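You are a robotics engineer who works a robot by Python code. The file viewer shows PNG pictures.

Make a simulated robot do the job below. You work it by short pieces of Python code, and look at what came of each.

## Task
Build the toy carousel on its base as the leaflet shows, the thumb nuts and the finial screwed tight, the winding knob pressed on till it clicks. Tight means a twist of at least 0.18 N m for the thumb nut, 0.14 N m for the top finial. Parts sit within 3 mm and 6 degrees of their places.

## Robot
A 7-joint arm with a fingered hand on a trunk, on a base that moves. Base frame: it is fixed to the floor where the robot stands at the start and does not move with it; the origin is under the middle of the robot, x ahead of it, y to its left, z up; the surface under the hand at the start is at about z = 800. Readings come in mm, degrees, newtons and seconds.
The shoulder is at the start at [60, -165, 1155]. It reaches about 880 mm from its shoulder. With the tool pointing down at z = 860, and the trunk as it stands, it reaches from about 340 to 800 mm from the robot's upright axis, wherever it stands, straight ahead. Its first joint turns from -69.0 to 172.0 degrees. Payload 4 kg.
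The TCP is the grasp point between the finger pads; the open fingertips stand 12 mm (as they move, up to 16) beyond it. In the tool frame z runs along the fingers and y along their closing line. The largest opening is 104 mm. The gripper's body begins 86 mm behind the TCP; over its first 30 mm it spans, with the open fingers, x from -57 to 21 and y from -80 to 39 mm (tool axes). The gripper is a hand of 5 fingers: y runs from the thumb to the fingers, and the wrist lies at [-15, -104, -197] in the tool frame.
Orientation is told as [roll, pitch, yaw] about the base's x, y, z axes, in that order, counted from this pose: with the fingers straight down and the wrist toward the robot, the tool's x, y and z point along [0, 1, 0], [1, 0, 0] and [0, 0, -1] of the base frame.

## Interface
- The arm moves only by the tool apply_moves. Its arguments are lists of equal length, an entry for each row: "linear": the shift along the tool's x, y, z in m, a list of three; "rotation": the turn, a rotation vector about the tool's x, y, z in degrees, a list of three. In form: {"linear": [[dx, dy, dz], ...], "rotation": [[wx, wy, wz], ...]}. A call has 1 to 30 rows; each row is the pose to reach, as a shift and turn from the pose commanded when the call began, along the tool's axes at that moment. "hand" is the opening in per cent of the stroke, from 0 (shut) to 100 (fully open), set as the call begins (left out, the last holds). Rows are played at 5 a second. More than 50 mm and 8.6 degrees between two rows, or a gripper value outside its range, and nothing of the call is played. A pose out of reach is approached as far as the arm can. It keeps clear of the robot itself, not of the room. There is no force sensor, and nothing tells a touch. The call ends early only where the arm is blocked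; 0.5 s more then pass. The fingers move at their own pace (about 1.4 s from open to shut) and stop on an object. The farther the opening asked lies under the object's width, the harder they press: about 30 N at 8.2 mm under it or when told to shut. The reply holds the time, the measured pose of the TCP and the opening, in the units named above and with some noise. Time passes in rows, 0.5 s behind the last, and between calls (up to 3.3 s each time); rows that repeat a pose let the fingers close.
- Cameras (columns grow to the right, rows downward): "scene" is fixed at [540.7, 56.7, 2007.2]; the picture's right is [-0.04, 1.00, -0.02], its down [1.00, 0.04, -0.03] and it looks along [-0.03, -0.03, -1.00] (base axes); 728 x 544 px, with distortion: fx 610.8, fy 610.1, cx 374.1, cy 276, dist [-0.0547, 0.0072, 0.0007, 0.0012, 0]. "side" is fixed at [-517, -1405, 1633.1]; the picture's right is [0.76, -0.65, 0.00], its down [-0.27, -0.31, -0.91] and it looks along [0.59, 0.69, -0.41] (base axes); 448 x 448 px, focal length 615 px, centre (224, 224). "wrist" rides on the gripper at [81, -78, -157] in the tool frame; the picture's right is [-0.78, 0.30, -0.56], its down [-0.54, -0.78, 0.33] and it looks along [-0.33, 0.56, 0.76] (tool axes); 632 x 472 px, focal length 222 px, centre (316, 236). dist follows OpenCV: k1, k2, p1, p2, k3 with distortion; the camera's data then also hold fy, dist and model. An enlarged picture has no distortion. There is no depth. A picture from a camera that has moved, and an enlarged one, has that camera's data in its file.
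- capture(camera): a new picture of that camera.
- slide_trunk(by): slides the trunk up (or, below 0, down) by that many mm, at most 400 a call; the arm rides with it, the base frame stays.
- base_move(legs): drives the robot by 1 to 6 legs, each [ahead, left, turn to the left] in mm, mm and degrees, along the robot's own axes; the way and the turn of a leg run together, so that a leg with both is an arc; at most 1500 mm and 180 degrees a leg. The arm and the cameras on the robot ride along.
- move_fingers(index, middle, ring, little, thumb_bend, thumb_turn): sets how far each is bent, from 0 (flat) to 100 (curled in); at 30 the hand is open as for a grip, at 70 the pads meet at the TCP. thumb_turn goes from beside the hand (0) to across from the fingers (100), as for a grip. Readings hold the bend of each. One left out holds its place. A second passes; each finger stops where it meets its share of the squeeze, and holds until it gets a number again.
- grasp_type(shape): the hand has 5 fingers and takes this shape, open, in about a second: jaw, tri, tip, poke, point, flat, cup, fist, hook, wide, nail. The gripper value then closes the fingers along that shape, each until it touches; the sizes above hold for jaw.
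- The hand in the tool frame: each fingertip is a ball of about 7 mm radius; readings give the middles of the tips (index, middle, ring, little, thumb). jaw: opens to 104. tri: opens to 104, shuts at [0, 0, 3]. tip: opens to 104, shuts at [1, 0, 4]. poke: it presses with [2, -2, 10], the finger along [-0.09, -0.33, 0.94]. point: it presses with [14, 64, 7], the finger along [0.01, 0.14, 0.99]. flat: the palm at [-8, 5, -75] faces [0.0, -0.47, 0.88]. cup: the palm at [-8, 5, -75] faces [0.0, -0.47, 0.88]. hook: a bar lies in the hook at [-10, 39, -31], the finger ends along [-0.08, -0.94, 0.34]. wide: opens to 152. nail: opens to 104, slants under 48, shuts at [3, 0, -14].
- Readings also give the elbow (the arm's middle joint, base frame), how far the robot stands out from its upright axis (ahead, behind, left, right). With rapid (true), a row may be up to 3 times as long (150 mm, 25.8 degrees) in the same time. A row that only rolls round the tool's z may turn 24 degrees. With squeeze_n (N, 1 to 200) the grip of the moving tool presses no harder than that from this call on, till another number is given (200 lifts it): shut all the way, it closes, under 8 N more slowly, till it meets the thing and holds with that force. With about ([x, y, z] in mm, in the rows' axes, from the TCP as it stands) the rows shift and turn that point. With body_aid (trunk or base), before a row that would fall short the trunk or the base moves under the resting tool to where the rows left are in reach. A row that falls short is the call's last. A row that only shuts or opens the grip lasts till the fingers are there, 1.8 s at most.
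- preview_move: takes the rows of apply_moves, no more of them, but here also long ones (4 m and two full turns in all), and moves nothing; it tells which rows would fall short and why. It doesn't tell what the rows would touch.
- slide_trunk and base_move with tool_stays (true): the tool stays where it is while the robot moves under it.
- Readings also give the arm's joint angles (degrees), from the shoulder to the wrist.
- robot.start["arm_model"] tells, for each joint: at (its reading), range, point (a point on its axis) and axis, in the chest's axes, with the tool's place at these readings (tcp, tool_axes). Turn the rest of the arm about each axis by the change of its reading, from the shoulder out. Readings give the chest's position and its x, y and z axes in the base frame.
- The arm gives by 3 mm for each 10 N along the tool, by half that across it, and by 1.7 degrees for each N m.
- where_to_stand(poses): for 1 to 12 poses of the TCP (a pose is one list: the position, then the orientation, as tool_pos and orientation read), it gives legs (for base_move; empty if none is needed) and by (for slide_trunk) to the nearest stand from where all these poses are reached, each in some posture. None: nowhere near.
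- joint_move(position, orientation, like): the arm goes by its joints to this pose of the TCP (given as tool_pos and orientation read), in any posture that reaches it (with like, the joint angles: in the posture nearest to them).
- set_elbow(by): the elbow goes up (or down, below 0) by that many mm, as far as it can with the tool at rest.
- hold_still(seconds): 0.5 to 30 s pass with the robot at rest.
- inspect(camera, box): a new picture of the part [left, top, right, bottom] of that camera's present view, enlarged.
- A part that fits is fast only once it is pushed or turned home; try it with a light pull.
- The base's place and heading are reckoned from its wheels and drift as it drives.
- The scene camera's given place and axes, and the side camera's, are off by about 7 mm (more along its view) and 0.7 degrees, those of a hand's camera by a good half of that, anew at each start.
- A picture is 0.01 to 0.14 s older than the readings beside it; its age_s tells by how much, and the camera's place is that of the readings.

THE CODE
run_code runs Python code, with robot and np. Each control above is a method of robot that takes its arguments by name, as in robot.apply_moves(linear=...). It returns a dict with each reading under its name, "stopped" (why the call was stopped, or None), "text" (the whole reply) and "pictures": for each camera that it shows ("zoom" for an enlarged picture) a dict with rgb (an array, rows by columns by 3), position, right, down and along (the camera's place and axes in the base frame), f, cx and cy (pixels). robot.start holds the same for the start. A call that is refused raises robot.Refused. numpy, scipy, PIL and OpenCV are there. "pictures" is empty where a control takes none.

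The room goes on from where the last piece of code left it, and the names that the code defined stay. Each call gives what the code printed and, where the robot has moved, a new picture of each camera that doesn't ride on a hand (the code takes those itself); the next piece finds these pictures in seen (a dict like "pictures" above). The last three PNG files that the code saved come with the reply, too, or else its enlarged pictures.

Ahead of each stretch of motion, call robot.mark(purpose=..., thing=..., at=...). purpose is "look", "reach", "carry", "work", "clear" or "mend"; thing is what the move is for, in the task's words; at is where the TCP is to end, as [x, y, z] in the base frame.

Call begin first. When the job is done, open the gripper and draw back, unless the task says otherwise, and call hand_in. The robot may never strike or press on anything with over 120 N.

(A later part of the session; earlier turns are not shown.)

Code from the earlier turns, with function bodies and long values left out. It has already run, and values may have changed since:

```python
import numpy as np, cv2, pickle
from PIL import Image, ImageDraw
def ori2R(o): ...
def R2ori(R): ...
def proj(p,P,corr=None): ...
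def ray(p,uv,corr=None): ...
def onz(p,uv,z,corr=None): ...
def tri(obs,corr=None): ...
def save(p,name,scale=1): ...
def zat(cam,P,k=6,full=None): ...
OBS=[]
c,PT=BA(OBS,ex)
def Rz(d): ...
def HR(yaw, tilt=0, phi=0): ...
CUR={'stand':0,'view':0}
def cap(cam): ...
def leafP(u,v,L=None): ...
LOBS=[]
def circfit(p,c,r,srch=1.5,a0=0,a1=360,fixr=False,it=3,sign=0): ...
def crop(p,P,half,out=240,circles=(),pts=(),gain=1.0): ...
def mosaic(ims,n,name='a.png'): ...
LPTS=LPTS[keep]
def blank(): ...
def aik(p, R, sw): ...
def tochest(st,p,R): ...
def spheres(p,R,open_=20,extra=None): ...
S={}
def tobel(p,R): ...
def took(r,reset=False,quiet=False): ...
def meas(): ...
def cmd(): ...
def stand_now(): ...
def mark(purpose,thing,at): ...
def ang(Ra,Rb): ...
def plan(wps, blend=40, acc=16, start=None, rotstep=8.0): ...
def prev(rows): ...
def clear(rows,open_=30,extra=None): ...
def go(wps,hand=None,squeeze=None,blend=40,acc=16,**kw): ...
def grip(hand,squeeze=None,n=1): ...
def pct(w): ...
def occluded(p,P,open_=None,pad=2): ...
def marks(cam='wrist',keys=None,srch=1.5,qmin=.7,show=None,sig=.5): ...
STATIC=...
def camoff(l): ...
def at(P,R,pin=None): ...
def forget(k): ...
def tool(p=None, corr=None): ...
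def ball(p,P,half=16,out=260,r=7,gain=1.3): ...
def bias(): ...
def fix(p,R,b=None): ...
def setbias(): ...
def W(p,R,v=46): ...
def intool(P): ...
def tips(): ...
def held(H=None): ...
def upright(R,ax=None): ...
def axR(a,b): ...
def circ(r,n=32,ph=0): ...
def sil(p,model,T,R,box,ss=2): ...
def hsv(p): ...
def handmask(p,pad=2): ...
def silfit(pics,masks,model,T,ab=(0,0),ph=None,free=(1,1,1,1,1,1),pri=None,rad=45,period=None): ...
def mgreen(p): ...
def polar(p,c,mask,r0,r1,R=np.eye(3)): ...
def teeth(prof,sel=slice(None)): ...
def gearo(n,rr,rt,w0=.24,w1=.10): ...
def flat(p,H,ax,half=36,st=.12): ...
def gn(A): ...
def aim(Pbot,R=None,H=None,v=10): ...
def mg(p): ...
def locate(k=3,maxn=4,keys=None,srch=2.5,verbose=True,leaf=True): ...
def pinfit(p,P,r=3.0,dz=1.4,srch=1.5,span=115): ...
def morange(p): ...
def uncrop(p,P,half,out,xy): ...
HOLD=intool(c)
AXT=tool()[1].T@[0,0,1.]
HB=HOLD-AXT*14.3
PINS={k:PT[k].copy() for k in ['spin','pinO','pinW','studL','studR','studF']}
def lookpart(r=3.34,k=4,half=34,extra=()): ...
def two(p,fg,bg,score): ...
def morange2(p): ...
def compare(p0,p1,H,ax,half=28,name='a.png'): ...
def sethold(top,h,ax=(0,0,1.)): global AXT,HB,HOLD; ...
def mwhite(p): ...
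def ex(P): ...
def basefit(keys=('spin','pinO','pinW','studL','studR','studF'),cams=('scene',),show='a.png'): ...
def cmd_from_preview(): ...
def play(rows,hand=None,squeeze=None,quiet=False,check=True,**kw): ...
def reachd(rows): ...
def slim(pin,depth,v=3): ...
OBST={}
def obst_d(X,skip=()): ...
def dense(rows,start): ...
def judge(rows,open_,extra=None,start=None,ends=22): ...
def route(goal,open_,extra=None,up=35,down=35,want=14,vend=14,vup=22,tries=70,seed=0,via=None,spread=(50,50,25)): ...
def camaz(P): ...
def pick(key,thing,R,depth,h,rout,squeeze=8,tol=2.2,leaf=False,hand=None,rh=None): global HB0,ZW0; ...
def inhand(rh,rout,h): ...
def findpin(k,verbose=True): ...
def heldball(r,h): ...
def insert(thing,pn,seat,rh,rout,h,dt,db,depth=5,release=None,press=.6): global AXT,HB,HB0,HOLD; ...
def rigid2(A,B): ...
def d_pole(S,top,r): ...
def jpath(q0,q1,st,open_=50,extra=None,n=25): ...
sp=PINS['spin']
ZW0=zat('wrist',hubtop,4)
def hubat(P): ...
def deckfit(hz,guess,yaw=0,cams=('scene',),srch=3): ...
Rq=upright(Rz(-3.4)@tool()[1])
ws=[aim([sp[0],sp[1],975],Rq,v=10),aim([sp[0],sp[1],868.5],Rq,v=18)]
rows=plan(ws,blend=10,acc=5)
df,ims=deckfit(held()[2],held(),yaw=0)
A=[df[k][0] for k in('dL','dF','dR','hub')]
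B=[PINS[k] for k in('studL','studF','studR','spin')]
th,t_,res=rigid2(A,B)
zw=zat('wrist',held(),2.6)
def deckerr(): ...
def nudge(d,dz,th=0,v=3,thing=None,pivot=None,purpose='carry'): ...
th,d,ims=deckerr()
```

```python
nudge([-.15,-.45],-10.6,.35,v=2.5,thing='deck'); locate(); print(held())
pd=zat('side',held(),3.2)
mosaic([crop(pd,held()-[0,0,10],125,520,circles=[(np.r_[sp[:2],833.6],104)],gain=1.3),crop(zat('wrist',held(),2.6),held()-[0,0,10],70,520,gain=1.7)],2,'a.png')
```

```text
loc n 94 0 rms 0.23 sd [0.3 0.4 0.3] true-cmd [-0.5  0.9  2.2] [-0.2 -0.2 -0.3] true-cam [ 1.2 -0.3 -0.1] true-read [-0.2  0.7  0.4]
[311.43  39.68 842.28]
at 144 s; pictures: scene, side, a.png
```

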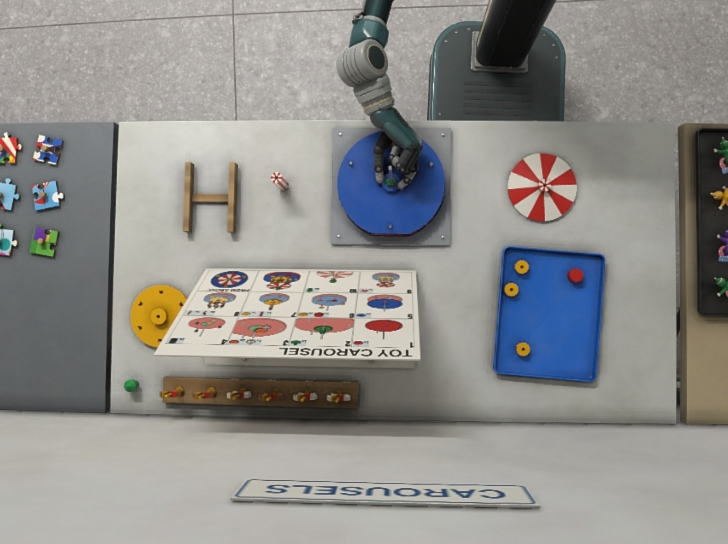

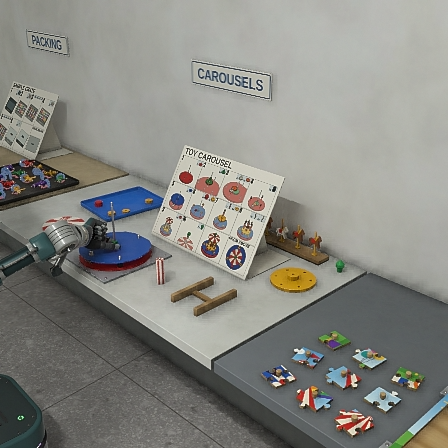

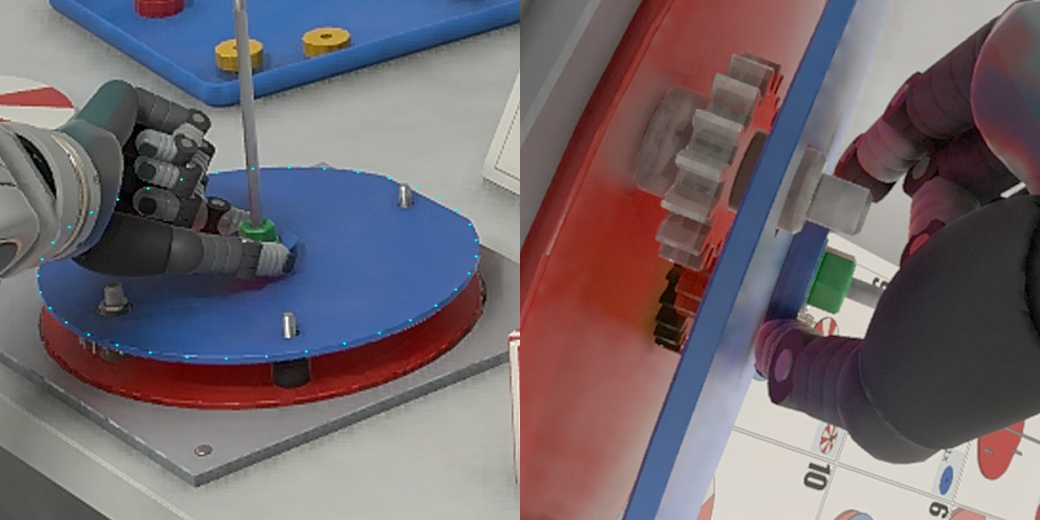

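```python
for k in('green','gdisc','orange','wdisc','spL','spR','spF'): OBST.pop(k,None)
OBST.update(deck=([311.1,39.5,833.6],104),dhub=([311.1,39.5,842],18),green=([311.1,39.5,851.5],9.6),stand=([355,-320,823],90))
OBST['white']=([230.5,36.1,847.3],5)
ST=stand_now()
for dz in(130,):
  st=(ST[0],ST[1],ST[2],ST[3]+dz)
  for k in('studR','studL','studF'):
    P=np.r_[PINS[k][:2],844.]; print(k)
    for yaw in range(-150,271,30):
        R=HR(yaw); p=at(P,R); X=spheres(p,R,40); d=obst_d(X,skip=(k,'deck')); kk=min(d,key=d.get); s=''
        for sw in(60,90):
            q=aik(*tochest(st,p,R),sw); s+=str(q[0][3:].round().astype(int).tolist()) if q else 'X'
        print('  ',yaw,kk,round(d[kk]),s)
P=PT['n2']; save(crop(zat('side',PT['n3'],6),PT['n3']-[0,0,5],22,360,circles=[(PT['n3'],13.2),(PT['n3']-[0,0,10],13.2)],gain=1.3),'a.png')
```

```text
studR
   -150 spin 8 [91, 42, -126, 168][91, 69, -108, -179]
   -120 spin -5 [102, 25, -121, 140][102, 52, -106, 161]
   -90 spin 19 [112, 11, -109, 113][112, 33, -99, 137]
   -60 spin 31 [118, 6, -89, 84][118, 18, -83, 110]
   -30 white 50 [119, 15, -66, 49][119, 16, -59, 78]
   0 dhub 50 [114, 41, -55, 4][114, 38, -39, 31]
   30 dhub 35 [105, 69, -61, -39][105, 81, -38, -30]
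   60 dhub 29 [94, 83, -76, -70][94, 104, -54, -72]
   90 dhub 35 [84, 87, -92, -95][84, 110, -72, -99]
   120 spin 21 [77, 83, -107, -119][77, 106, -88, -120]
   150 spin 25 [76, 73, -118, -142][76, 97, -99, -140]
   180 spin 19 [81, 59, -124, -166][81, 84, -105, -159]
   210 spin 8 [91, 42, -126, 168][91, 69, -108, -179]
   240 spin -5 [102, 25, -121, 140][102, 52, -106, 161]
   270 spin 19 [112, 11, -109, 113][112, 33, -99, 137]
studL
   -150 white 46 [97, 58, -126, -163][97, 82, -105, -154]
   -120 white 41 [105, 41, -128, 170][105, 66, -108, -173]
   -90 dhub 32 [115, 22, -123, 142][115, 47, -108, 165]
   -60 dhub 30 [123, 6, -109, 112][123, 26, -101, 139]
   -30 spin 33 [128, 0, -86, 81][128, 9, -83, 109]
   0 spin 20 [128, 14, -63, 41][128, 10, -57, 73]
   30 spin 25 [122, 44, -56, -6][122, 38, -38, 22]
   60 spin 12 [114, 69, -65, -45][114, 80, -40, -36]
   90 spin 0 [104, 82, -80, -73][104, 100, -55, -74]
   120 spin 1 [96, 85, -95, -96][96, 105, -72, -98]
   150 spin 31 [92, 82, -109, -117][92, 102, -87, -118]
   180 spin 37 [92, 72, -119, -139][92, 94, -97, -136]
   210 white 46 [97, 58, -126, -163][97, 82, -105, -154]
   240 white 41 [105, 41, -128, 170][105, 66, -108, -173]
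   270 dhub 32 [115, 22, -123, 142][115, 47, -108, 165]
studF
   -150 dhub 35 [64, 47, -121, 171][64, 76, -107, 179]
   -120 spin 20 [78, 31, -119, 146][78, 60, -105, 161]
   -90 spin 26 [91, 18, -111, 121][91, 44, -99, 140]
   -60 spin 15 [101, 11, -95, 95][101, 30, -87, 118]
   -30 spin 4 [106, 13, -75, 66][106, 22, -67, 91]
   0 spin -2 [104, 31, -58, 27][104, 32, -45, 53]
   30 spin 26 [96, 60, -55, -20][96, 70, -34, -6]
   60 spin 33 [83, 82, -67, -59][83, 104, -47, -60]
   90 leaf 59 [70, 89, -84, -89][70, 115, -67, -93]
   120 dhub 47 [57, 86, -100, -116][57, 112, -86, -118]
   150 dhub 33 [51, 76, -112, -141][51, 103, -99, -141]
   180 dhub 29 [53, 62, -118, -166][53, 90, -105, -162]
   210 dhub 35 [64, 47, -121, 171][64, 76, -107, 179]
   240 spin 20 [78, 31, -119, 146][78, 60, -105, 161]
   270 spin 26 [91, 18, -111, 121][91, 44, -99, 140]
at 144 s; pictures: a.png
```

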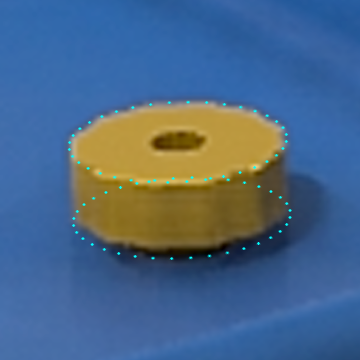

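```python
mark('clear','deck',cmd()[0]+[0,0,135]); grip(pct(46))
def trunk(by,**kw):
    r=robot.slide_trunk(by=by,**kw); S['m']=(np.array(r['tool_pos'],float),ori2R(r['orientation'])); S['r']={k:v for k,v in r.items() if k!='pictures'}
    p,R=S['cmd']; S['cmd']=(p+([0,0,0] if kw.get('tool_stays') else [0,0,by]),R); pc=cmd_from_preview(); print('cmd check',(pc-S['cmd'][0]).round(1)); took(r); return r
trunk(135)
Rs_=HR(20,0); S['bias']=(np.array([-.3,-.8,.8]),np.eye(3)); PIN=np.array([0,-.5,3.4]); tgt=at(PT['n2']+[0,0,18],Rs_)
rows=route((tgt,Rs_),44,up=35,down=35,via=[420,190,1000,.5],vend=16); print(prev(rows))
mark('reach','thumb nut',tgt); play(rows,hand=pct(40)); print(locate())
df,ims=deckfit(842,sp,srch=2); bf=basefit(keys=('studR','studF','spin'),show='b.png')
pd=zat('side',sp-[0,0,130],3.2); save(crop(pd,np.r_[sp[:2],835],125,560,circles=[(np.r_[sp[:2],833.6],104)],gain=1.2),'a.png')
```

```text
t 145.1 p [309.   39.7 842.3] err [-0.5  0.   1.8] [-0.2 -0.2 -0.3] w 47.7 q [-29, 20, 30, 129, 75, -52, -120] 
cmd check [-0.5  0.7 -0.2]
t 147.3 p [308.5  40.9 975.6] err [-1.   1.1  0.1] [-0.2  0.  -0.1] w 45.9 q [-29, 19, 30, 129, 75, -53, -120] 
route 15 via [384.5 103.  998.3   0.3] ((24.9, 'spin'), 302, 527)
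every row is in reach
t 150.6 p [504.9 285.8 839.9] err [-1.   0.2  0.8] [-0.1  0.1 -0.3] w 38.8 q [27, 12, -28, 82, 18, -64, 7] 
loc n 0 3 rms 0.26 sd [0.2 0.4 0.5] true-cmd [0.4 0.6 1.1] [-0.2  0.  -0.3] true-cam [ 0.1 -0.7  0.1] true-read [1.4 0.4 0.3]
{'n1': ([-0.1, 0.7], 1.0), 'n2': ([-0.2, 0.8], 1.0), 'n3': ([-0.2, 0.9], 1.0)}
hub [311.7  39.7 842. ] 0.98 | dL [271.1 116.5 833.7] 0.49 | dF [396.5  42.  833.8] 0.54 | dR [277.  -39.6 833.3] 0.59 | dW [230.9  36.4 833.3] 0.51 | 
scene studR [278.4 -40.2 845. ] 0.67 | scene studF [398.   42.9 844.5] 0.6 | scene spin [311.   39.4 973.7] 0.97 |
at 151 s; pictures: scene, side, b.png, a.png
```

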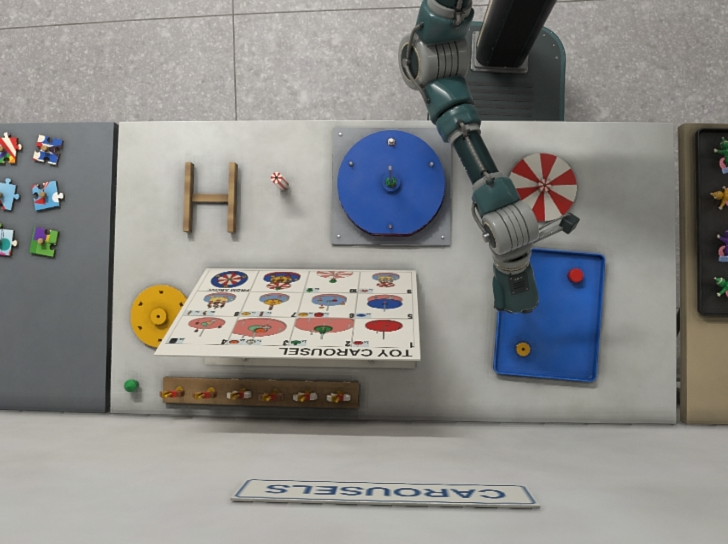

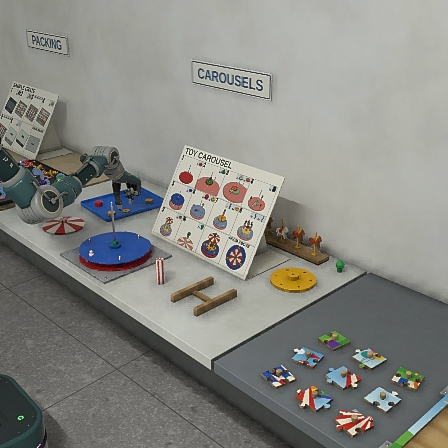

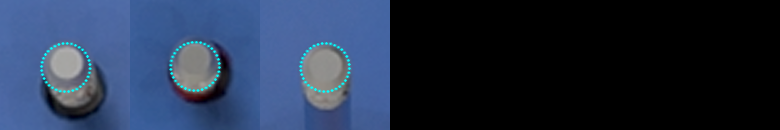

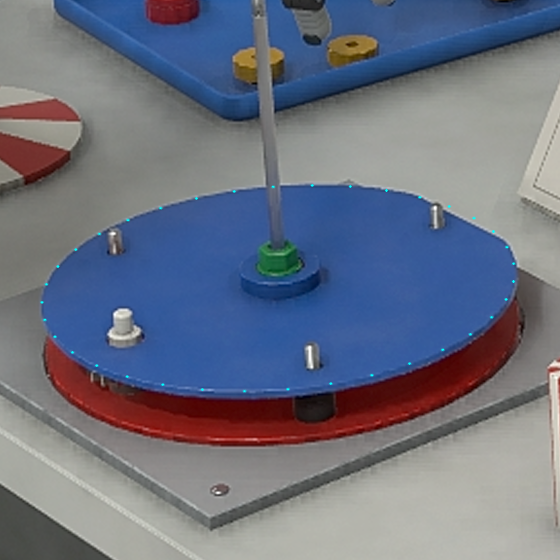

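```python
print(S['r']['elbow']); mark('reach','thumb nut',cmd()[0])
took(robot.set_elbow(by=190)); print(S['r']['elbow'],(cmd_from_preview()-S['cmd'][0]).round(1)); locate(leaf=False)
def grip(hand,squeeze=None,n=1): return play([cmd()]*n,hand,squeeze,check=False)
Rs_=HR(8,0); im0=pick('n2','thumb nut',Rs_,2.7,12.7,13.2,squeeze=12); print(tips()[[0,4]]-held())
mosaic([im0,crop(zat('side',held(),6),held(),26,300,gain=1.4)],2)
```

```text
[124.9, 98.8, 995.2]
t 152.8 p [504.8 285.5 840. ] err [-1.1 -0.1  0.9] [-0.   0.  -0.3] w 38.8 q [72, 31, -105, 82, 40, -39, 61] 
[239.1, 5.6, 1183.6] [ 0.5 -0.1 -0.6]
loc n 0 3 rms 0.25 sd [0.3 0.4 0.5] true-cmd [0.4 0.4 1.2] [-0.1 -0.  -0.3] true-cam [ 0.1 -0.7  0. ] true-read [1.4 0.5 0.3]
tips off [-0.6 -1.2 -0. ]
t 155.8 p [505.8 285.5 816.9] err [ 0.2  0.3 -0.7] [-0.   0.  -0.3] w 21.4 q [67, 28, -102, 81, 32, -47, 75] 
moved [ 0.4 -0.2  0. ] 0.9 bottom [-1.   0.9  0. ] 0.53 [[0.9, 16.7, 4.2], [-0.4, -17.8, 3.4]]
[[ 15.95   3.18  -3.72]
 [-18.06  -2.74  -2.88]]
at 156 s; pictures: scene, side, a.png
```

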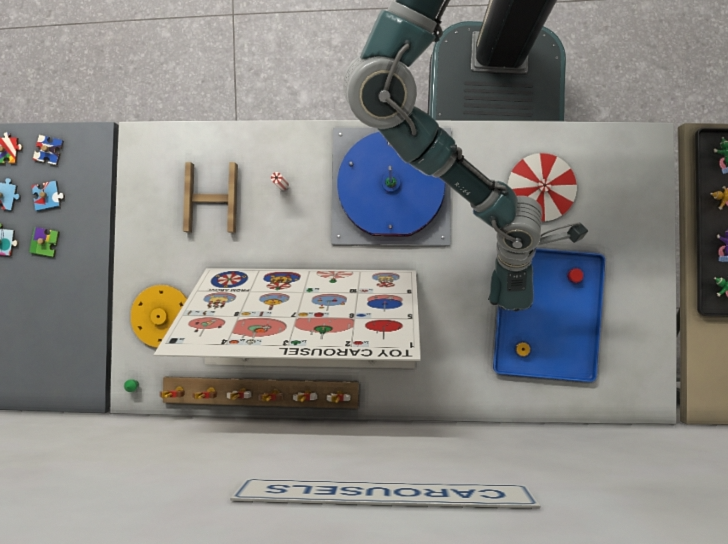

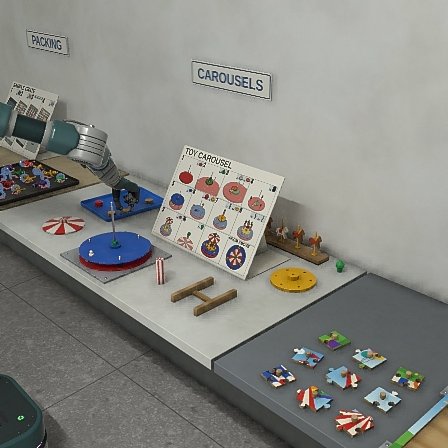

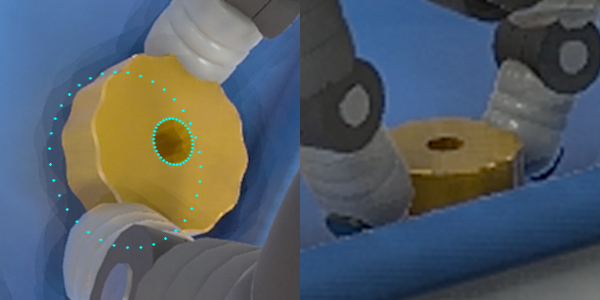

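```python
PINS['studR'][:2]=[278.3,-40.1]; pn=PINS['studR']; Rp=upright(Rz(62)@tool()[1]); S['bias']=(np.array([-.5,0,1.2]),np.eye(3)); w=aim(pn+[0,0,5],Rp,v=8)
rows=route(w,24,heldball(13,13),up=45,down=24,via=[400,-20,950,.7],tries=60,want=20)
mark('carry','thumb nut',w[0]); play(rows); locate()
z=zat('wrist',held(),5); c,rr,q=circfit(z,held(),3.32,2.5,fixr=True,it=4); dt=c-held(); print(dt,q,held(HB)-pn)
compare(ZW0,z,HOLD,AXT,20,'b.png'); im=np.array(Image.open('b.png'))
mosaic([im[:,380:760],im[:,760:],crop(zat('side',pn,6),pn+[0,0,6],26,380,circles=[(held(),13.2),(held(HB),6),(pn,2)],gain=1.4)],3,'b.png')
```

```text
route 15 via [377.1  -9.  924.8   0.7] ((20.2, 'studR'), 453, 524)
t 159.4 p [276.6 -40.3 860.5] err [-2.   0.3 -1.5] [ 0.  -0.  -0.2] w 20.7 q [72, 84, -111, 93, 135, -42, -93] 
loc n 21 1 rms 2.39 sd [0.5 0.6 0.7] true-cmd [-1.9  0.2 -0.4] [-0.  -0.1 -0.3] true-cam [ 1.1 -0.1 -0.6] true-read [ 0.1 -0.1  1.1]
[-0.49 -0.35  0.  ] 1.0 [-1.36  0.18  3.43]
right [ 0.94 -0.35  0.  ] down [0.35 0.94 0.  ] mm/px 0.10526315789473684
at 159 s; pictures: scene, side, b.png
```

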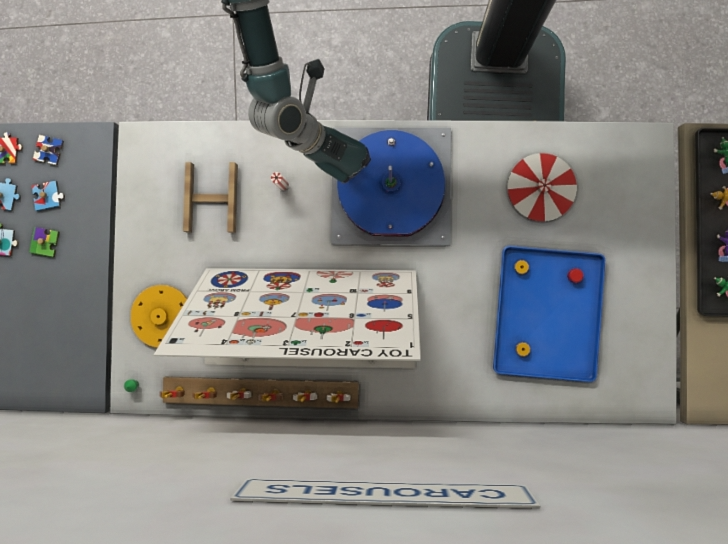

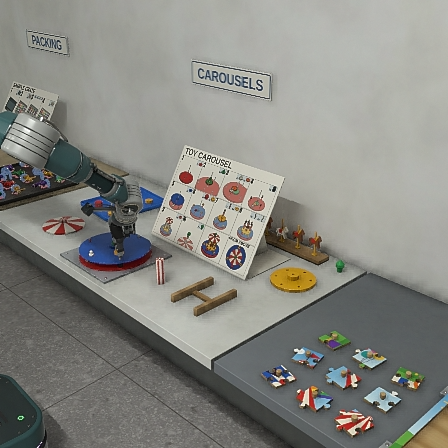

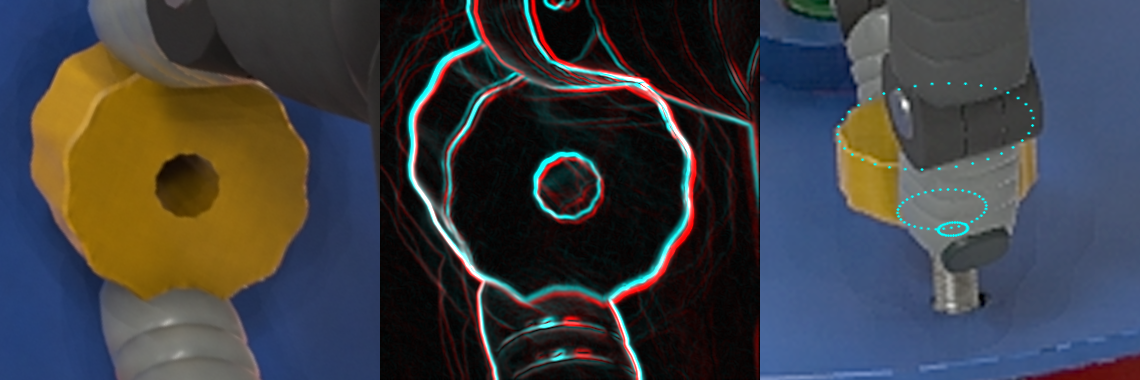

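```python
v=CUR['view']
for p,i,uv in LOBS:
    if p['cam']=='wrist' and p['view']==v: print(len(i),np.linalg.norm(proj(p,leafP(LPTS[i,0],LPTS[i,1]))-uv,axis=1).round(1))
print([(o[0],(proj(o[1],PT[o[0]])-o[2]).round(1)) for o in OBS if o[1]['cam']=='wrist' and o[1].get('view')==v])
save(S['w'],'a.png',1.2)
```

```text
8 [ 0.1  0.1  0.1  0.1  0.1 11.7  0.1  0. ]
13 [0.4 0.1 0.3 0.2 0.1 0.2 0.3 0.1 0.1 0.2 0.2 0.2 0.1]
[('n1', array([0.4, 0.5]))]
at 159 s; pictures: a.png
```

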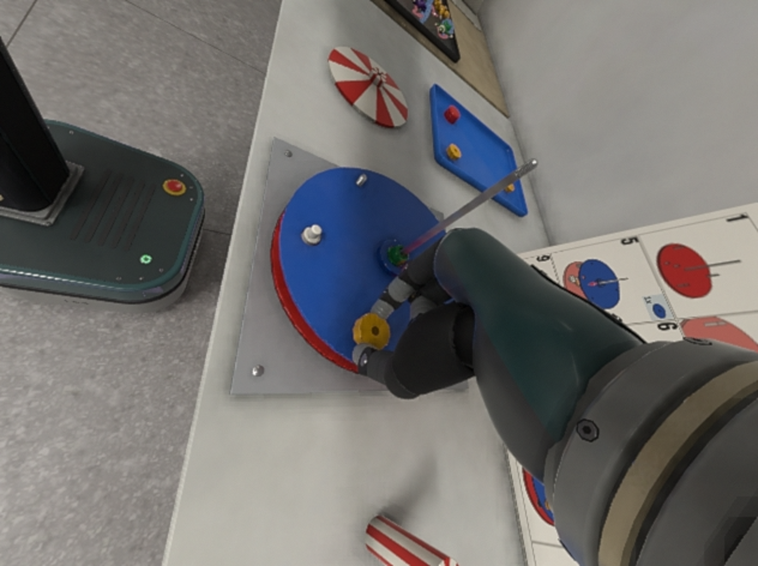

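```python
fs=cap('scene'); fd=cap('side'); ims=[]
for k in('b1','b2','b3','b4'):
    P=PT[k]; a=zat('scene',P,6,fs); ca=circfit(a,P,3.6,1.2); b=zat('side',P,6,fd); cb=circfit(b,ca[0],ca[1],1.5,fixr=True)
    Q=tri([(a,proj(a,ca[0])),(b,proj(b,cb[0]))]); print(k,ca[0],round(ca[1],2),round(ca[2],2),Q,round(cb[2],2)); ims+=[crop(a,ca[0],8,120,circles=[ca[:2]],gain=1.3)]
    PT['B'+k]=onz(a,proj(a,ca[0]),808.9); STATIC['B'+k]=3.6
for k in('Bb1','Bb2'):
    z=zat('wrist',PT[k],6); c=circfit(z,PT[k],3.6,1.5,fixr=True); print(k,c[0]-PT[k],c[2]); ims.append(crop(z,PT[k],8,120,circles=[(PT[k],3.6)],gain=1.3))
mosaic(ims,6)
```

```text
b1 [214.07 -67.1  808.94] 4.42 0.66 [214.19 -67.26 808.65] 0.49
b2 [205.4  138.82 808.93] 3.98 0.78 [205.06 138.94 808.23] 0.64
b3 [419.67 -58.24 808.94] 3.69 0.93 [419.59 -58.2  808.91] 0.55
b4 [410.68 147.54 808.92] 3.61 0.91 [410.73 147.51 808.77] 0.45
Bb1 [-0.22  0.37  0.  ] 0.65625
Bb2 [-0.47 -1.3   0.  ] 0.5135135135135135
at 159 s; pictures: a.png
```

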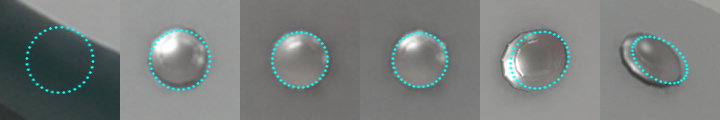

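```python
for k in('b1','b2','b3','b4'): STATIC.pop('B'+k); PT.pop('B'+k)
LOBS[:]=[(p,i[m],uv[m]) for p,i,uv in LOBS for m in [np.linalg.norm(proj(p,leafP(LPTS[i,0],LPTS[i,1]))-uv,axis=1)<2.5]]
ims=[]
for P,r in((PINS['studL'],2.9),(PINS['spin'],2.9),(np.array([230.5,36.1,847.3]),3.6),(np.array([311.7,39.7,842]),17.75)):
    z=zat('wrist',P,6); ims.append(crop(z,P,r*1.2+5,240,circles=[(P-[0,0,2 if r<3 else 0],r),(P,1.9)],gain=1.3))
mosaic(ims,4)
```

```text
at 159 s; pictures: a.png
```

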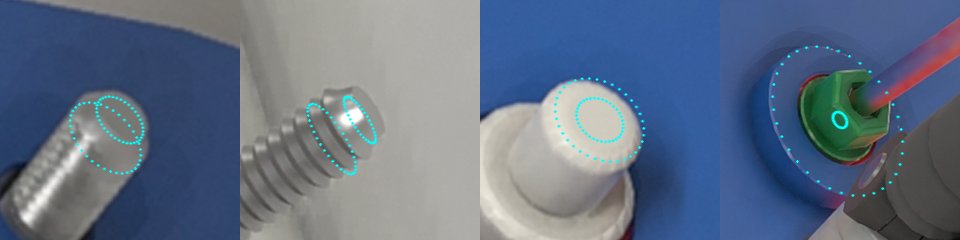

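```python
sethold(held()+dt,12.7); ZW1=zat('wrist',held(),5)
def nutstate(pn,name='b.png',ref=None):
    z=zat('wrist',held(),5); c,rr,q=circfit(z,held(),3.32,2.5,fixr=True,it=4)
    t,d=ray(z,proj(z,c)); s=((pn[:2]-t[:2])@d[:2])/(d[:2]@d[:2]); Q=t+s*d
    print('nut dt',(c-held())[:2].round(1),round(q,2),'held top',(held()-np.r_[pn[:2],0]).round(1),'top z if on axis %.1f'%Q[2],'off',(Q-pn)[:2].round(1))
    compare(ref or ZW1,z,HOLD,AXT,20,name); im=np.array(Image.open(name))
    mosaic([im[:,380:760],im[:,760:],crop(zat('side',pn,6),pn+[0,0,3],26,380,circles=[(np.r_[pn[:2],held()[2]],13.2),(np.r_[pn[:2],833.6],6)],gain=1.4)],3,name); return z
nudge([1.45,.1],-6.4,v=2,thing='thumb nut'); locate(); z=nutstate(pn)
```

```text
loc n 21 1 rms 1.58 sd [0.4 0.5 0.6] true-cmd [0.2 1.  1. ] [-0.  -0.1 -0.4] true-cam [0.6 0.1 0.3] true-read [-0.2  0.3  1.1]
nut dt [ 1.7 -0.3] 0.99 held top [  1.7   0.8 856.1] top z if on axis 860.7 off [ 0.3 -0.8]
right [ 0.94 -0.35  0.  ] down [0.35 0.94 0.  ] mm/px 0.10526315789473684
at 161 s; pictures: scene, side, b.png
```

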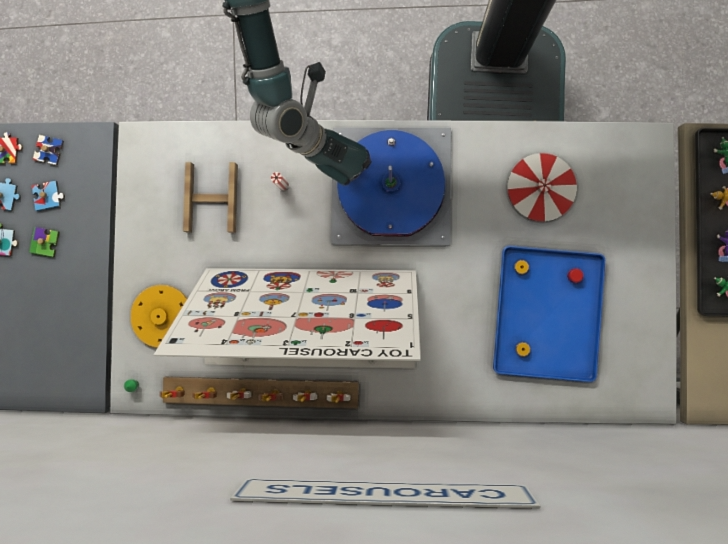

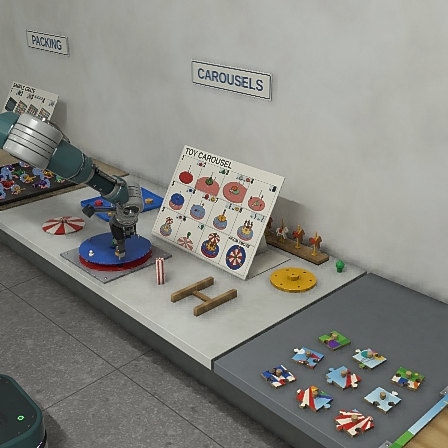

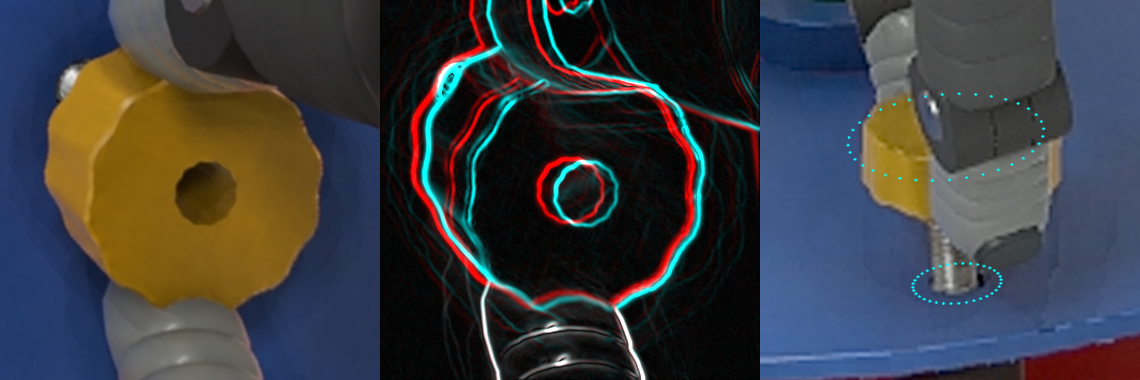

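```python
nudge([-2.0,-.8],-.4,v=1,thing='thumb nut'); locate(); z=nutstate(pn)
```

```text
loc n 21 1 rms 0.29 sd [0.4 0.5 0.6] true-cmd [-0.6  1.6  0.6] [-0.  -0.1 -0.3] true-cam [1.  0.3 0.2] true-read [-1.3 -0.2  1.3]
nut dt [ 0.4 -0.1] 1.0 held top [ -1.2   0.6 855.3] top z if on axis 854.5 off [-0.3  0.7]
right [ 0.94 -0.35 -0.  ] down [ 0.35  0.94 -0.  ] mm/px 0.10526315789473684
at 162 s; pictures: scene, side, b.png
```

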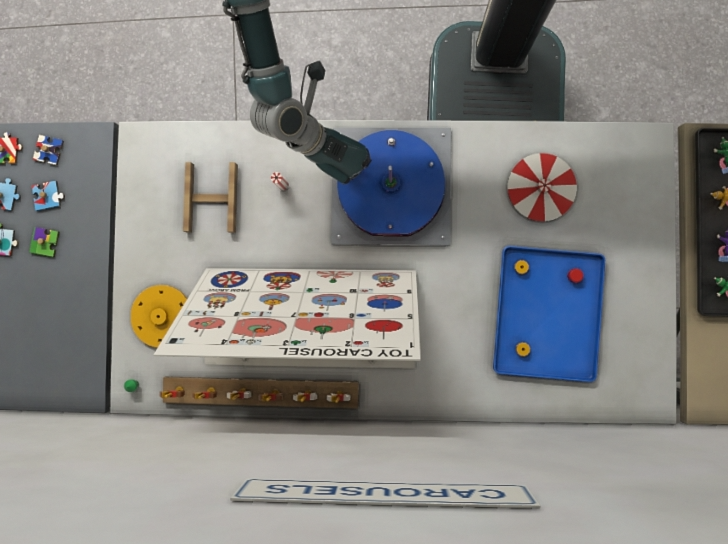

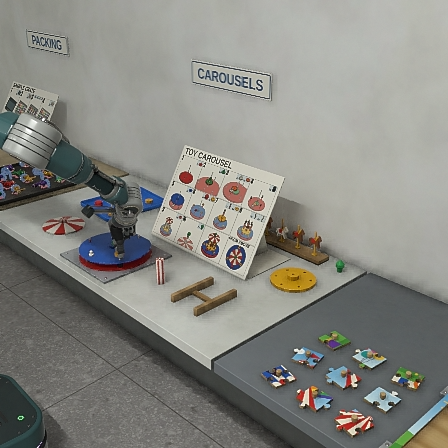

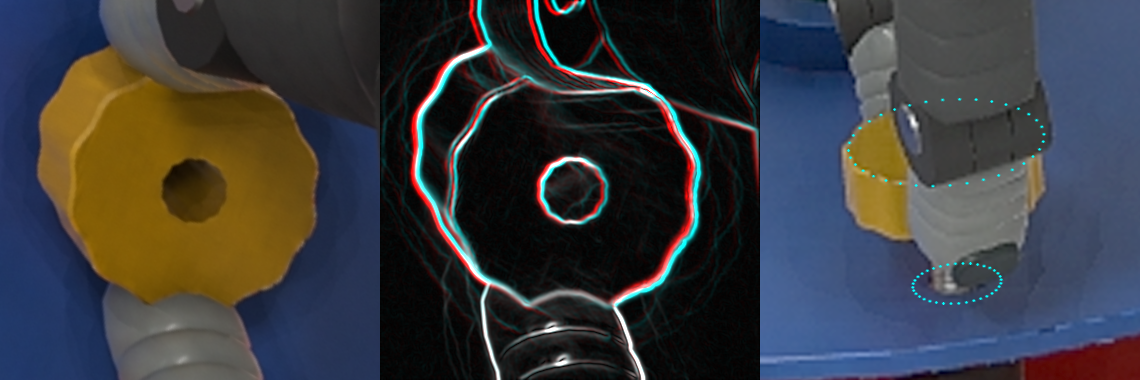

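```python
nudge([.4,-.4],-3,v=1.5,thing='thumb nut'); locate(); z=nutstate(pn)
```

```text
loc n 20 1 rms 0.51 sd [0.4 0.5 0.6] true-cmd [-0.1  0.9  1.8] [ 0.  -0.1 -0.2] true-cam [0.9 0.5 0.5] true-read [0.4 1.6 1.1]
nut dt [0.6 0.1] 1.0 held top [ -0.2  -0.5 853.5] top z if on axis 853.7 off [ 0.2 -0.5]
right [ 0.94 -0.35  0.  ] down [0.35 0.94 0.  ] mm/px 0.10526315789473684
at 163 s; pictures: scene, side, b.png
```

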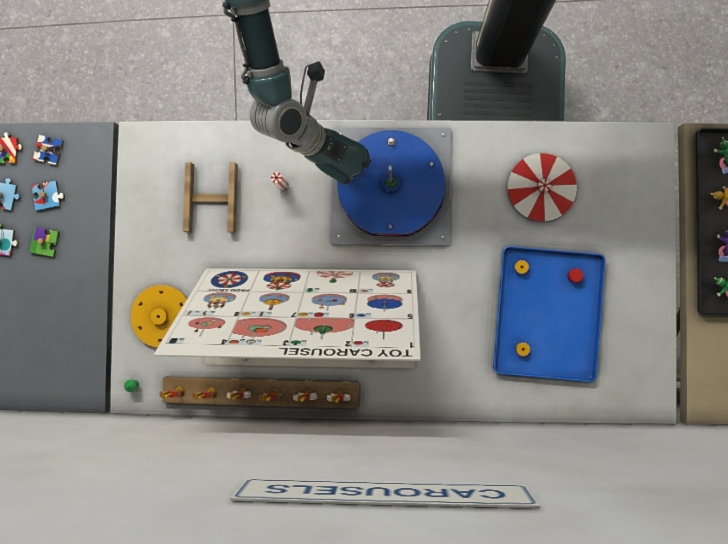

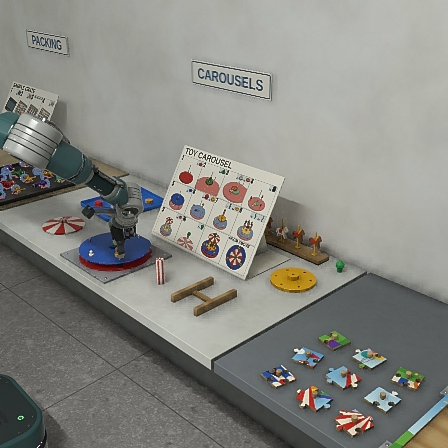

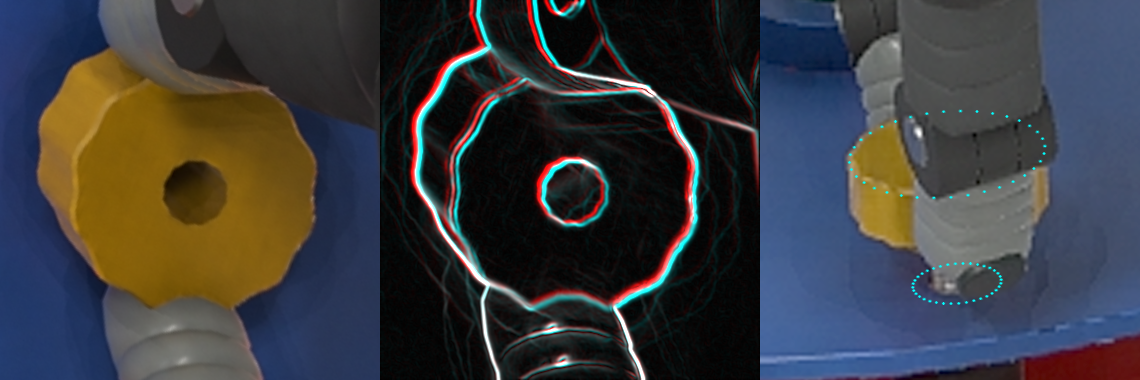

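```python
lib19=r'''
def twistrows(deg,axis,dz=0,step=8.4,shift=(0,0),start=None,ramp=2):
    cp,cR=start or cmd(); n=int(np.ceil(abs(deg)/step))+ramp-1; w=np.ones(n)
    for i in range(ramp): w[i]=min(w[i],(i+1)/(ramp+1)); w[-1-i]=min(w[-1-i],(i+1)/(ramp+1))
    while abs(deg)/w.sum()>step: w=np.insert(w,len(w)//2,1.)
    s=np.cumsum(w)/w.sum(); a=np.r_[axis[:2],cp[2]]
    return [(a+Rz(deg*x)@(cp-a)+np.array([shift[0],shift[1],dz])*x,Rz(deg*x)@cR) for x in s]
def yaw_now(R=None): y=(cmd()[1] if R is None else R)[:,1]; return np.degrees(np.arctan2(y[1],y[0]))
def rots(rows):
    # rotation vectors unwrapped past 180 degrees
    return rows
'''
open('lib19.py','w').write(lib19); exec(lib19)
cp,cR=cmd(); axis=cp+cR@(HOLD+tool()[1].T@[.4,.2,0]); print(axis-pn,yaw_now(),R2ori(cR))
rows=twistrows(-150,axis,dz=-.6); print(len(rows),prev(rows),judge(rows,24,ends=0))
mark('work','thumb nut',rows[-1][0]); play(rows); print(locate()); z=nutstate(pn)
```

```text
[ 0.26 -1.25  6.7 ] 69.71972243784847 [-0.    0.06 69.72]
20 every row is in reach ((7.0, 'deck'), 364, 487, np.float64(0.9816969207331836))
t 167.1 p [277.5 -40.  853. ] err [-1.1  1.1  1.4] [-0.1  0.1 -0. ] w 20.7 q [72, 70, -115, 116, 38, -86, 145] 
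loc n 34 1 rms 0.18 sd [0.3 0.2 0.2] true-cmd [-1.1 -0.1  1.6] [-0.1  0.  -0.1] true-cam [ 0.2 -0.4 -0. ] true-read [-0.  -1.2  0.2]
{'col': ([-0.0, 0.1], 1.0)}
nut dt [-0.  0.] 0.99 held top [ -0.6  -1.  852.7] top z if on axis 854.4 off [ 0.1 -0. ]
right [-0.99 -0.17 -0.  ] down [ 0.17 -0.99  0.  ] mm/px 0.10526315789473684
at 167 s; pictures: scene, side, b.png
```

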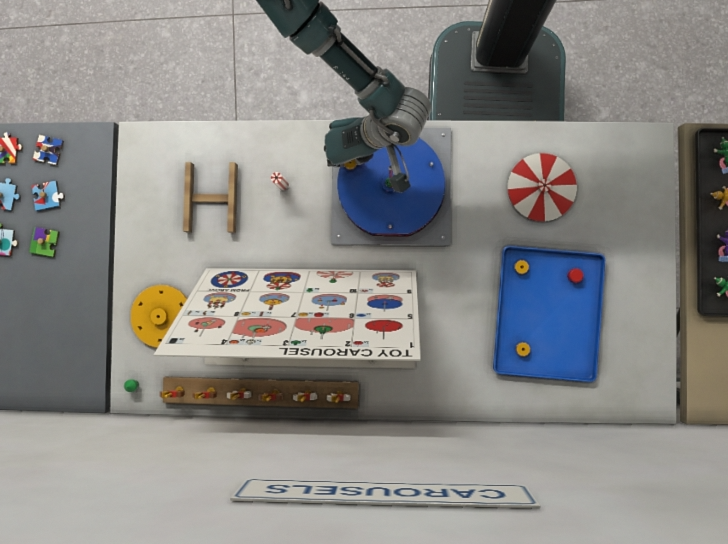

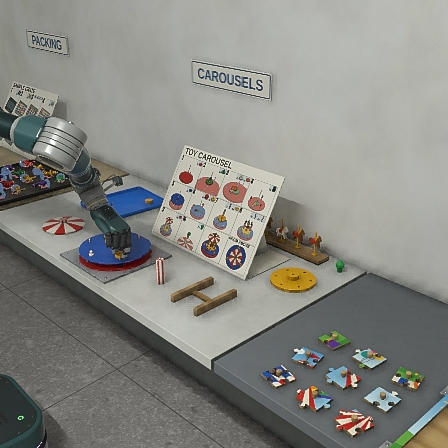

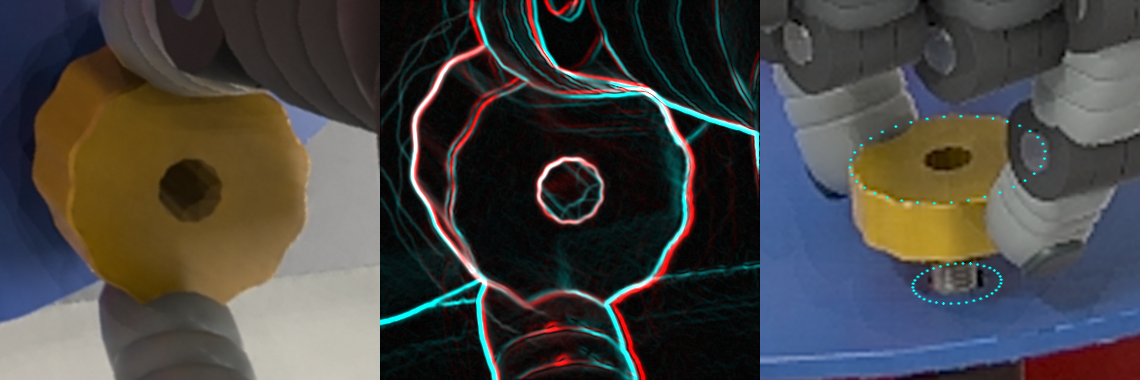

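```python
lib20=r'''
def rollrows(deg,step,hold=0,ramp=2):
    n=max(int(np.ceil(abs(deg)/step)),1); 
    while True:
        w=np.ones(n)
        for i in range(min(ramp,n//2)): w[i]=w[-1-i]=(i+1)/(ramp+1)
        if abs(deg)/w.sum()<=step: break
        n+=1
    return [0.]*hold+list(deg*np.cumsum(w)/w.sum())
def roll(deg,step,about,hand=None,squeeze=None,hold=0,pre=(0,0,0),dry=False,tail=0):
    # turn about the tool's z through 'about' (tool mm); deg>0 = clockwise from above; pre: world shift made in the hold rows
    p0,R0_=S['cmd']; A=rollrows(deg,step,hold); A+=[A[-1]]*tail; d=cmd()[1].T@np.asarray(pre,float); ab=np.array([about[0],about[1],0.])
    lin=[(d*min(1,(i+1)/max(hold,1))/1000).round(6).tolist() for i in range(len(A))]
    a=dict(linear=lin,rotation=[[0,0,round(float(x),3)] for x in A],about=ab.round(2).tolist())
    t=robot.preview_move(**a)['text']
    if dry: return t.split('\nfingertips')[0]
    if 'every row is in reach' not in t: raise RuntimeError(t.split('\nfingertips')[0])
    if hand is not None: a['hand']=float(hand)
    if squeeze is not None: a['squeeze_n']=squeeze
    r=robot.apply_moves(**a); S['cmd']=(p0+R0_@(ab+d-Rz(deg)@ab),R0_@Rz(deg)); took(r,quiet=not r['stopped'])
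    if r['stopped'] or 'out of reach' in r['text']: print(r['text']); S['cmd']=(cmd_from_preview(),S['m'][1]); raise RuntimeError('stopped')
    return r
def nutz(pn,z0):
    P=np.r_[pn[:2],z0]; p=zat('side',P,6); c,rr,q=circfit(p,P,3.32,2.5,fixr=True,it=4); t,d=ray(p,proj(p,c)); s=((pn[:2]-t[:2])@d[:2])/(d[:2]@d[:2]); return (t+s*d)[2],q,p
'''
open('lib20.py','w').write(lib20); exec(lib20)
print(nutz(pn,852.8)[:2]); AB=HOLD.copy(); print(AB)
for d in(200,220,235,250): print(d,roll(-d,16,AB,dry=True)[:150])
blank()
```

```text
(np.float64(852.7766162245248), 0.8539325842696629)
[ 0.23 -0.04  0.5 ]
200 every row is in reach
220 every row is in reach
235 every row is in reach
250 every row is in reach
at 167 s; pictures: scene, side, a.png
```

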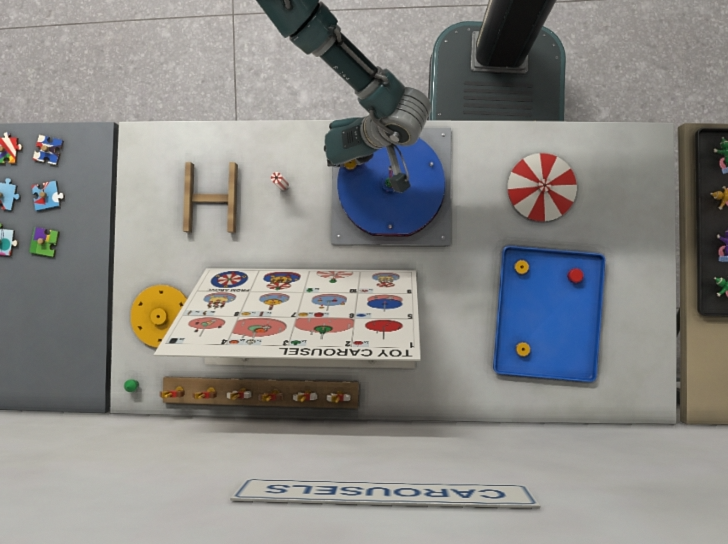

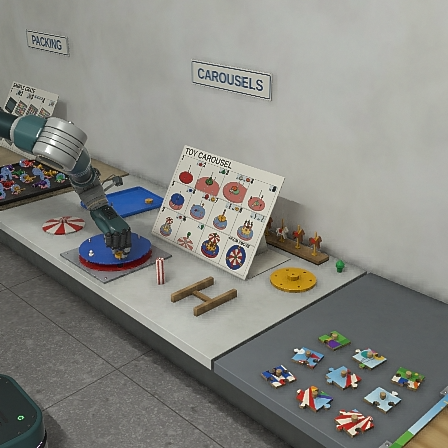

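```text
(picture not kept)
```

```python
cp,cR=cmd(); off=np.r_[pn[:2]-(cp+cR@AB)[:2],0]; print(off)
mark('work','thumb nut',cp)
roll(-240,16,AB,hand=pct(44),hold=3,pre=off*.6+[0,0,.3]); print(S['r']['elbow']); z=zat('wrist',held(),5); im0=crop(z,held(),30,380,circles=[(np.r_[pn[:2],852.8],13.2)],pts=tips()[[0,4]])
print(nutz(pn,852.8)[:2])
roll(240,10,AB,hand=0,squeeze=12,hold=4,pre=[0,0,-.6]); locate(); zz,q,p=nutz(pn,851.8); print(zz,q,held(),S['r']['fingertips'],S['r']['elbow'])
mosaic([im0,crop(zat('wrist',held(),5),held(),30,380),crop(p,pn+[0,0,3],26,380,circles=[(np.r_[pn[:2],zz],13.2)],gain=1.4)],3)
```

```text
[-0.5   0.88  0.  ]
[133.8, -127.5, 1239.5]
(np.float64(850.8319028019006), 0.9014084507042254)
loc n 34 1 rms 0.25 sd [0.3 0.2 0.2] true-cmd [-2.1  0.7  1.3] [-0.4 -0.1 -0.4] true-cam [-0.1 -0.9 -0.6] true-read [-0.4 -0.3  0.5]
850.2343935829372 0.7415730337078652 [276.45 -39.8  852.06] [[1.0, 16.5, 4.5], [-7.9, -1.2, -59.2], [-25.9, -4.0, -66.2], [-36.9, -6.1, -70.0], [1.1, -17.8, 3.4]] [79.1, -147.5, 1230.5]
at 181 s; pictures: scene, side, a.png
```

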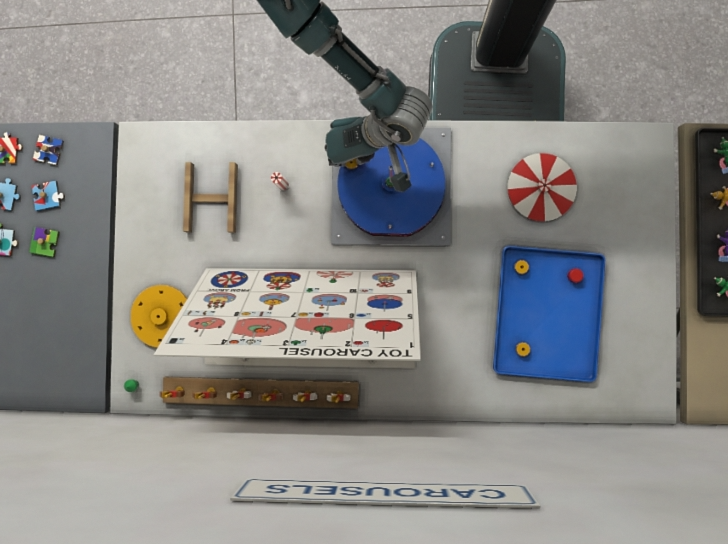

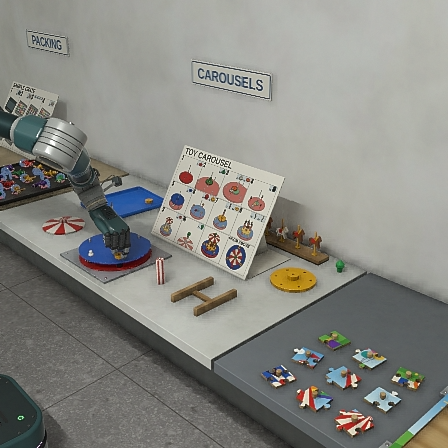

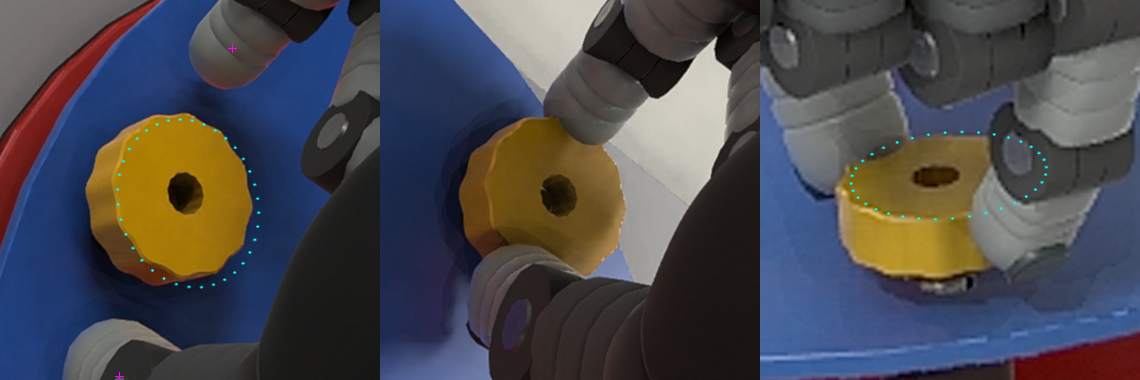

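```python
def nut3(P,cams=('wrist','side','scene'),r=3.32,verbose=True):
    P=np.array(P,float); ps=[zat(c,P,6) for c in cams]
    for it in range(2):
        fit=[circfit(p,P,r,2.5 if it==0 else 1.2,fixr=True,it=4) for p in ps]; ok=[(p,proj(p,f[0])) for p,f in zip(ps,fit) if f[2]>.7]
        if len(ok)<2: break
        P=tri(ok)
    if verbose: print('nut',P.round(2),[round(f[2],2) for f in fit])
    return P,ps
P,ps=nut3([276.8,-39.7,850.5]); print(tips()[[0,4]]-P)
mosaic([crop(p,P,18,250,circles=[(P,3.32),(P,13.2)],gain=1.3) for p in ps],3)
```

```text
nut [276.87 -38.89 850.09] [1.0, 0.72, 0.83]
[[  3.03 -17.13  -1.94]
 [ -2.44  16.74  -1.03]]
at 181 s; pictures: a.png
```

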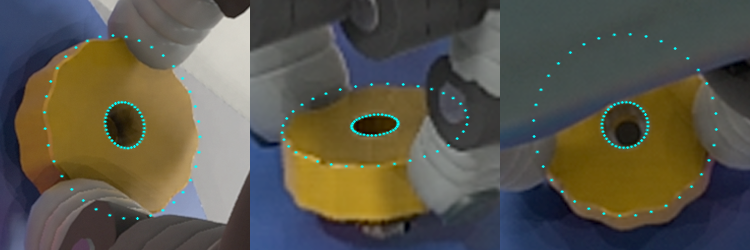

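```python
NP=P.copy()
def cycle(deg,pn,NP,sq=12,depth=3.0,zmin=844.4,step=10,cams=('wrist','side','scene'),gain=.5,leaf=True,back=16,open_=42,r=3.32):
    T=tips()[[0,4]].mean(0); goal=np.r_[(NP[:2]+pn[:2])/2,max(NP[2]-depth,zmin)]; d=goal-T; d[:2]*=gain; d=np.clip(d,-2.5,2.5)
    mark('work',THING,cmd()[0]+d)
    roll(-deg,back,[0,0],hand=pct(open_),hold=3,pre=d)
    roll(deg,step,[0,0],hand=0,squeeze=sq,hold=4 if sq>=8 else 6,pre=[0,0,-.2]); locate(verbose=False,leaf=leaf)
    P,ps=nut3(NP-[0,0,deg/360],cams,r=r,verbose=False); ft=np.array(S['r']['fingertips'])[[0,4]]
    print('t',S['r']['t'],'nut',P.round(2),'dz %.2f'%(P[2]-NP[2]),'tips',(tips()[[0,4]].mean(0)-P).round(1),ft.tolist(),'el',S['r']['elbow'][2]); return P,ps
THING='thumb nut'; ims=[]
for i in range(4):
    P,ps=cycle(240,pn,NP); dz=P[2]-NP[2]; NP=P; ims.append(crop(ps[1],P-[0,0,4],20,250,gain=1.3))
    if dz>-.3: break
mosaic(ims,4)
```

```text
t 195.4 nut [276.63 -38.99 849.41] dz -0.68 tips [ 0.   0.5 -2.6] [[0.4, 15.1, 3.8], [-0.9, -19.5, 3.2]] el 1224.4
t 209.3 nut [279.42 -40.52 848.78] dz -0.63 tips [-0.   0.3 -1. ] [[1.1, 17.6, 3.0], [0.5, -17.8, 2.1]] el 1230.8
t 223.7 nut [277.48 -39.43 848.  ] dz -0.78 tips [ 0.1 -0.9 -3.3] [[1.0, 17.1, 4.2], [-0.1, -18.1, 2.9]] el 1224.2
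t 237.3 nut [277.48 -39.43 847.34] dz -0.67 tips [-1.   0.3 -2. ] [[0.4, 15.4, 3.4], [-1.2, -19.0, 1.4]] el 1223.0
at 237 s; pictures: scene, side, a.png
```

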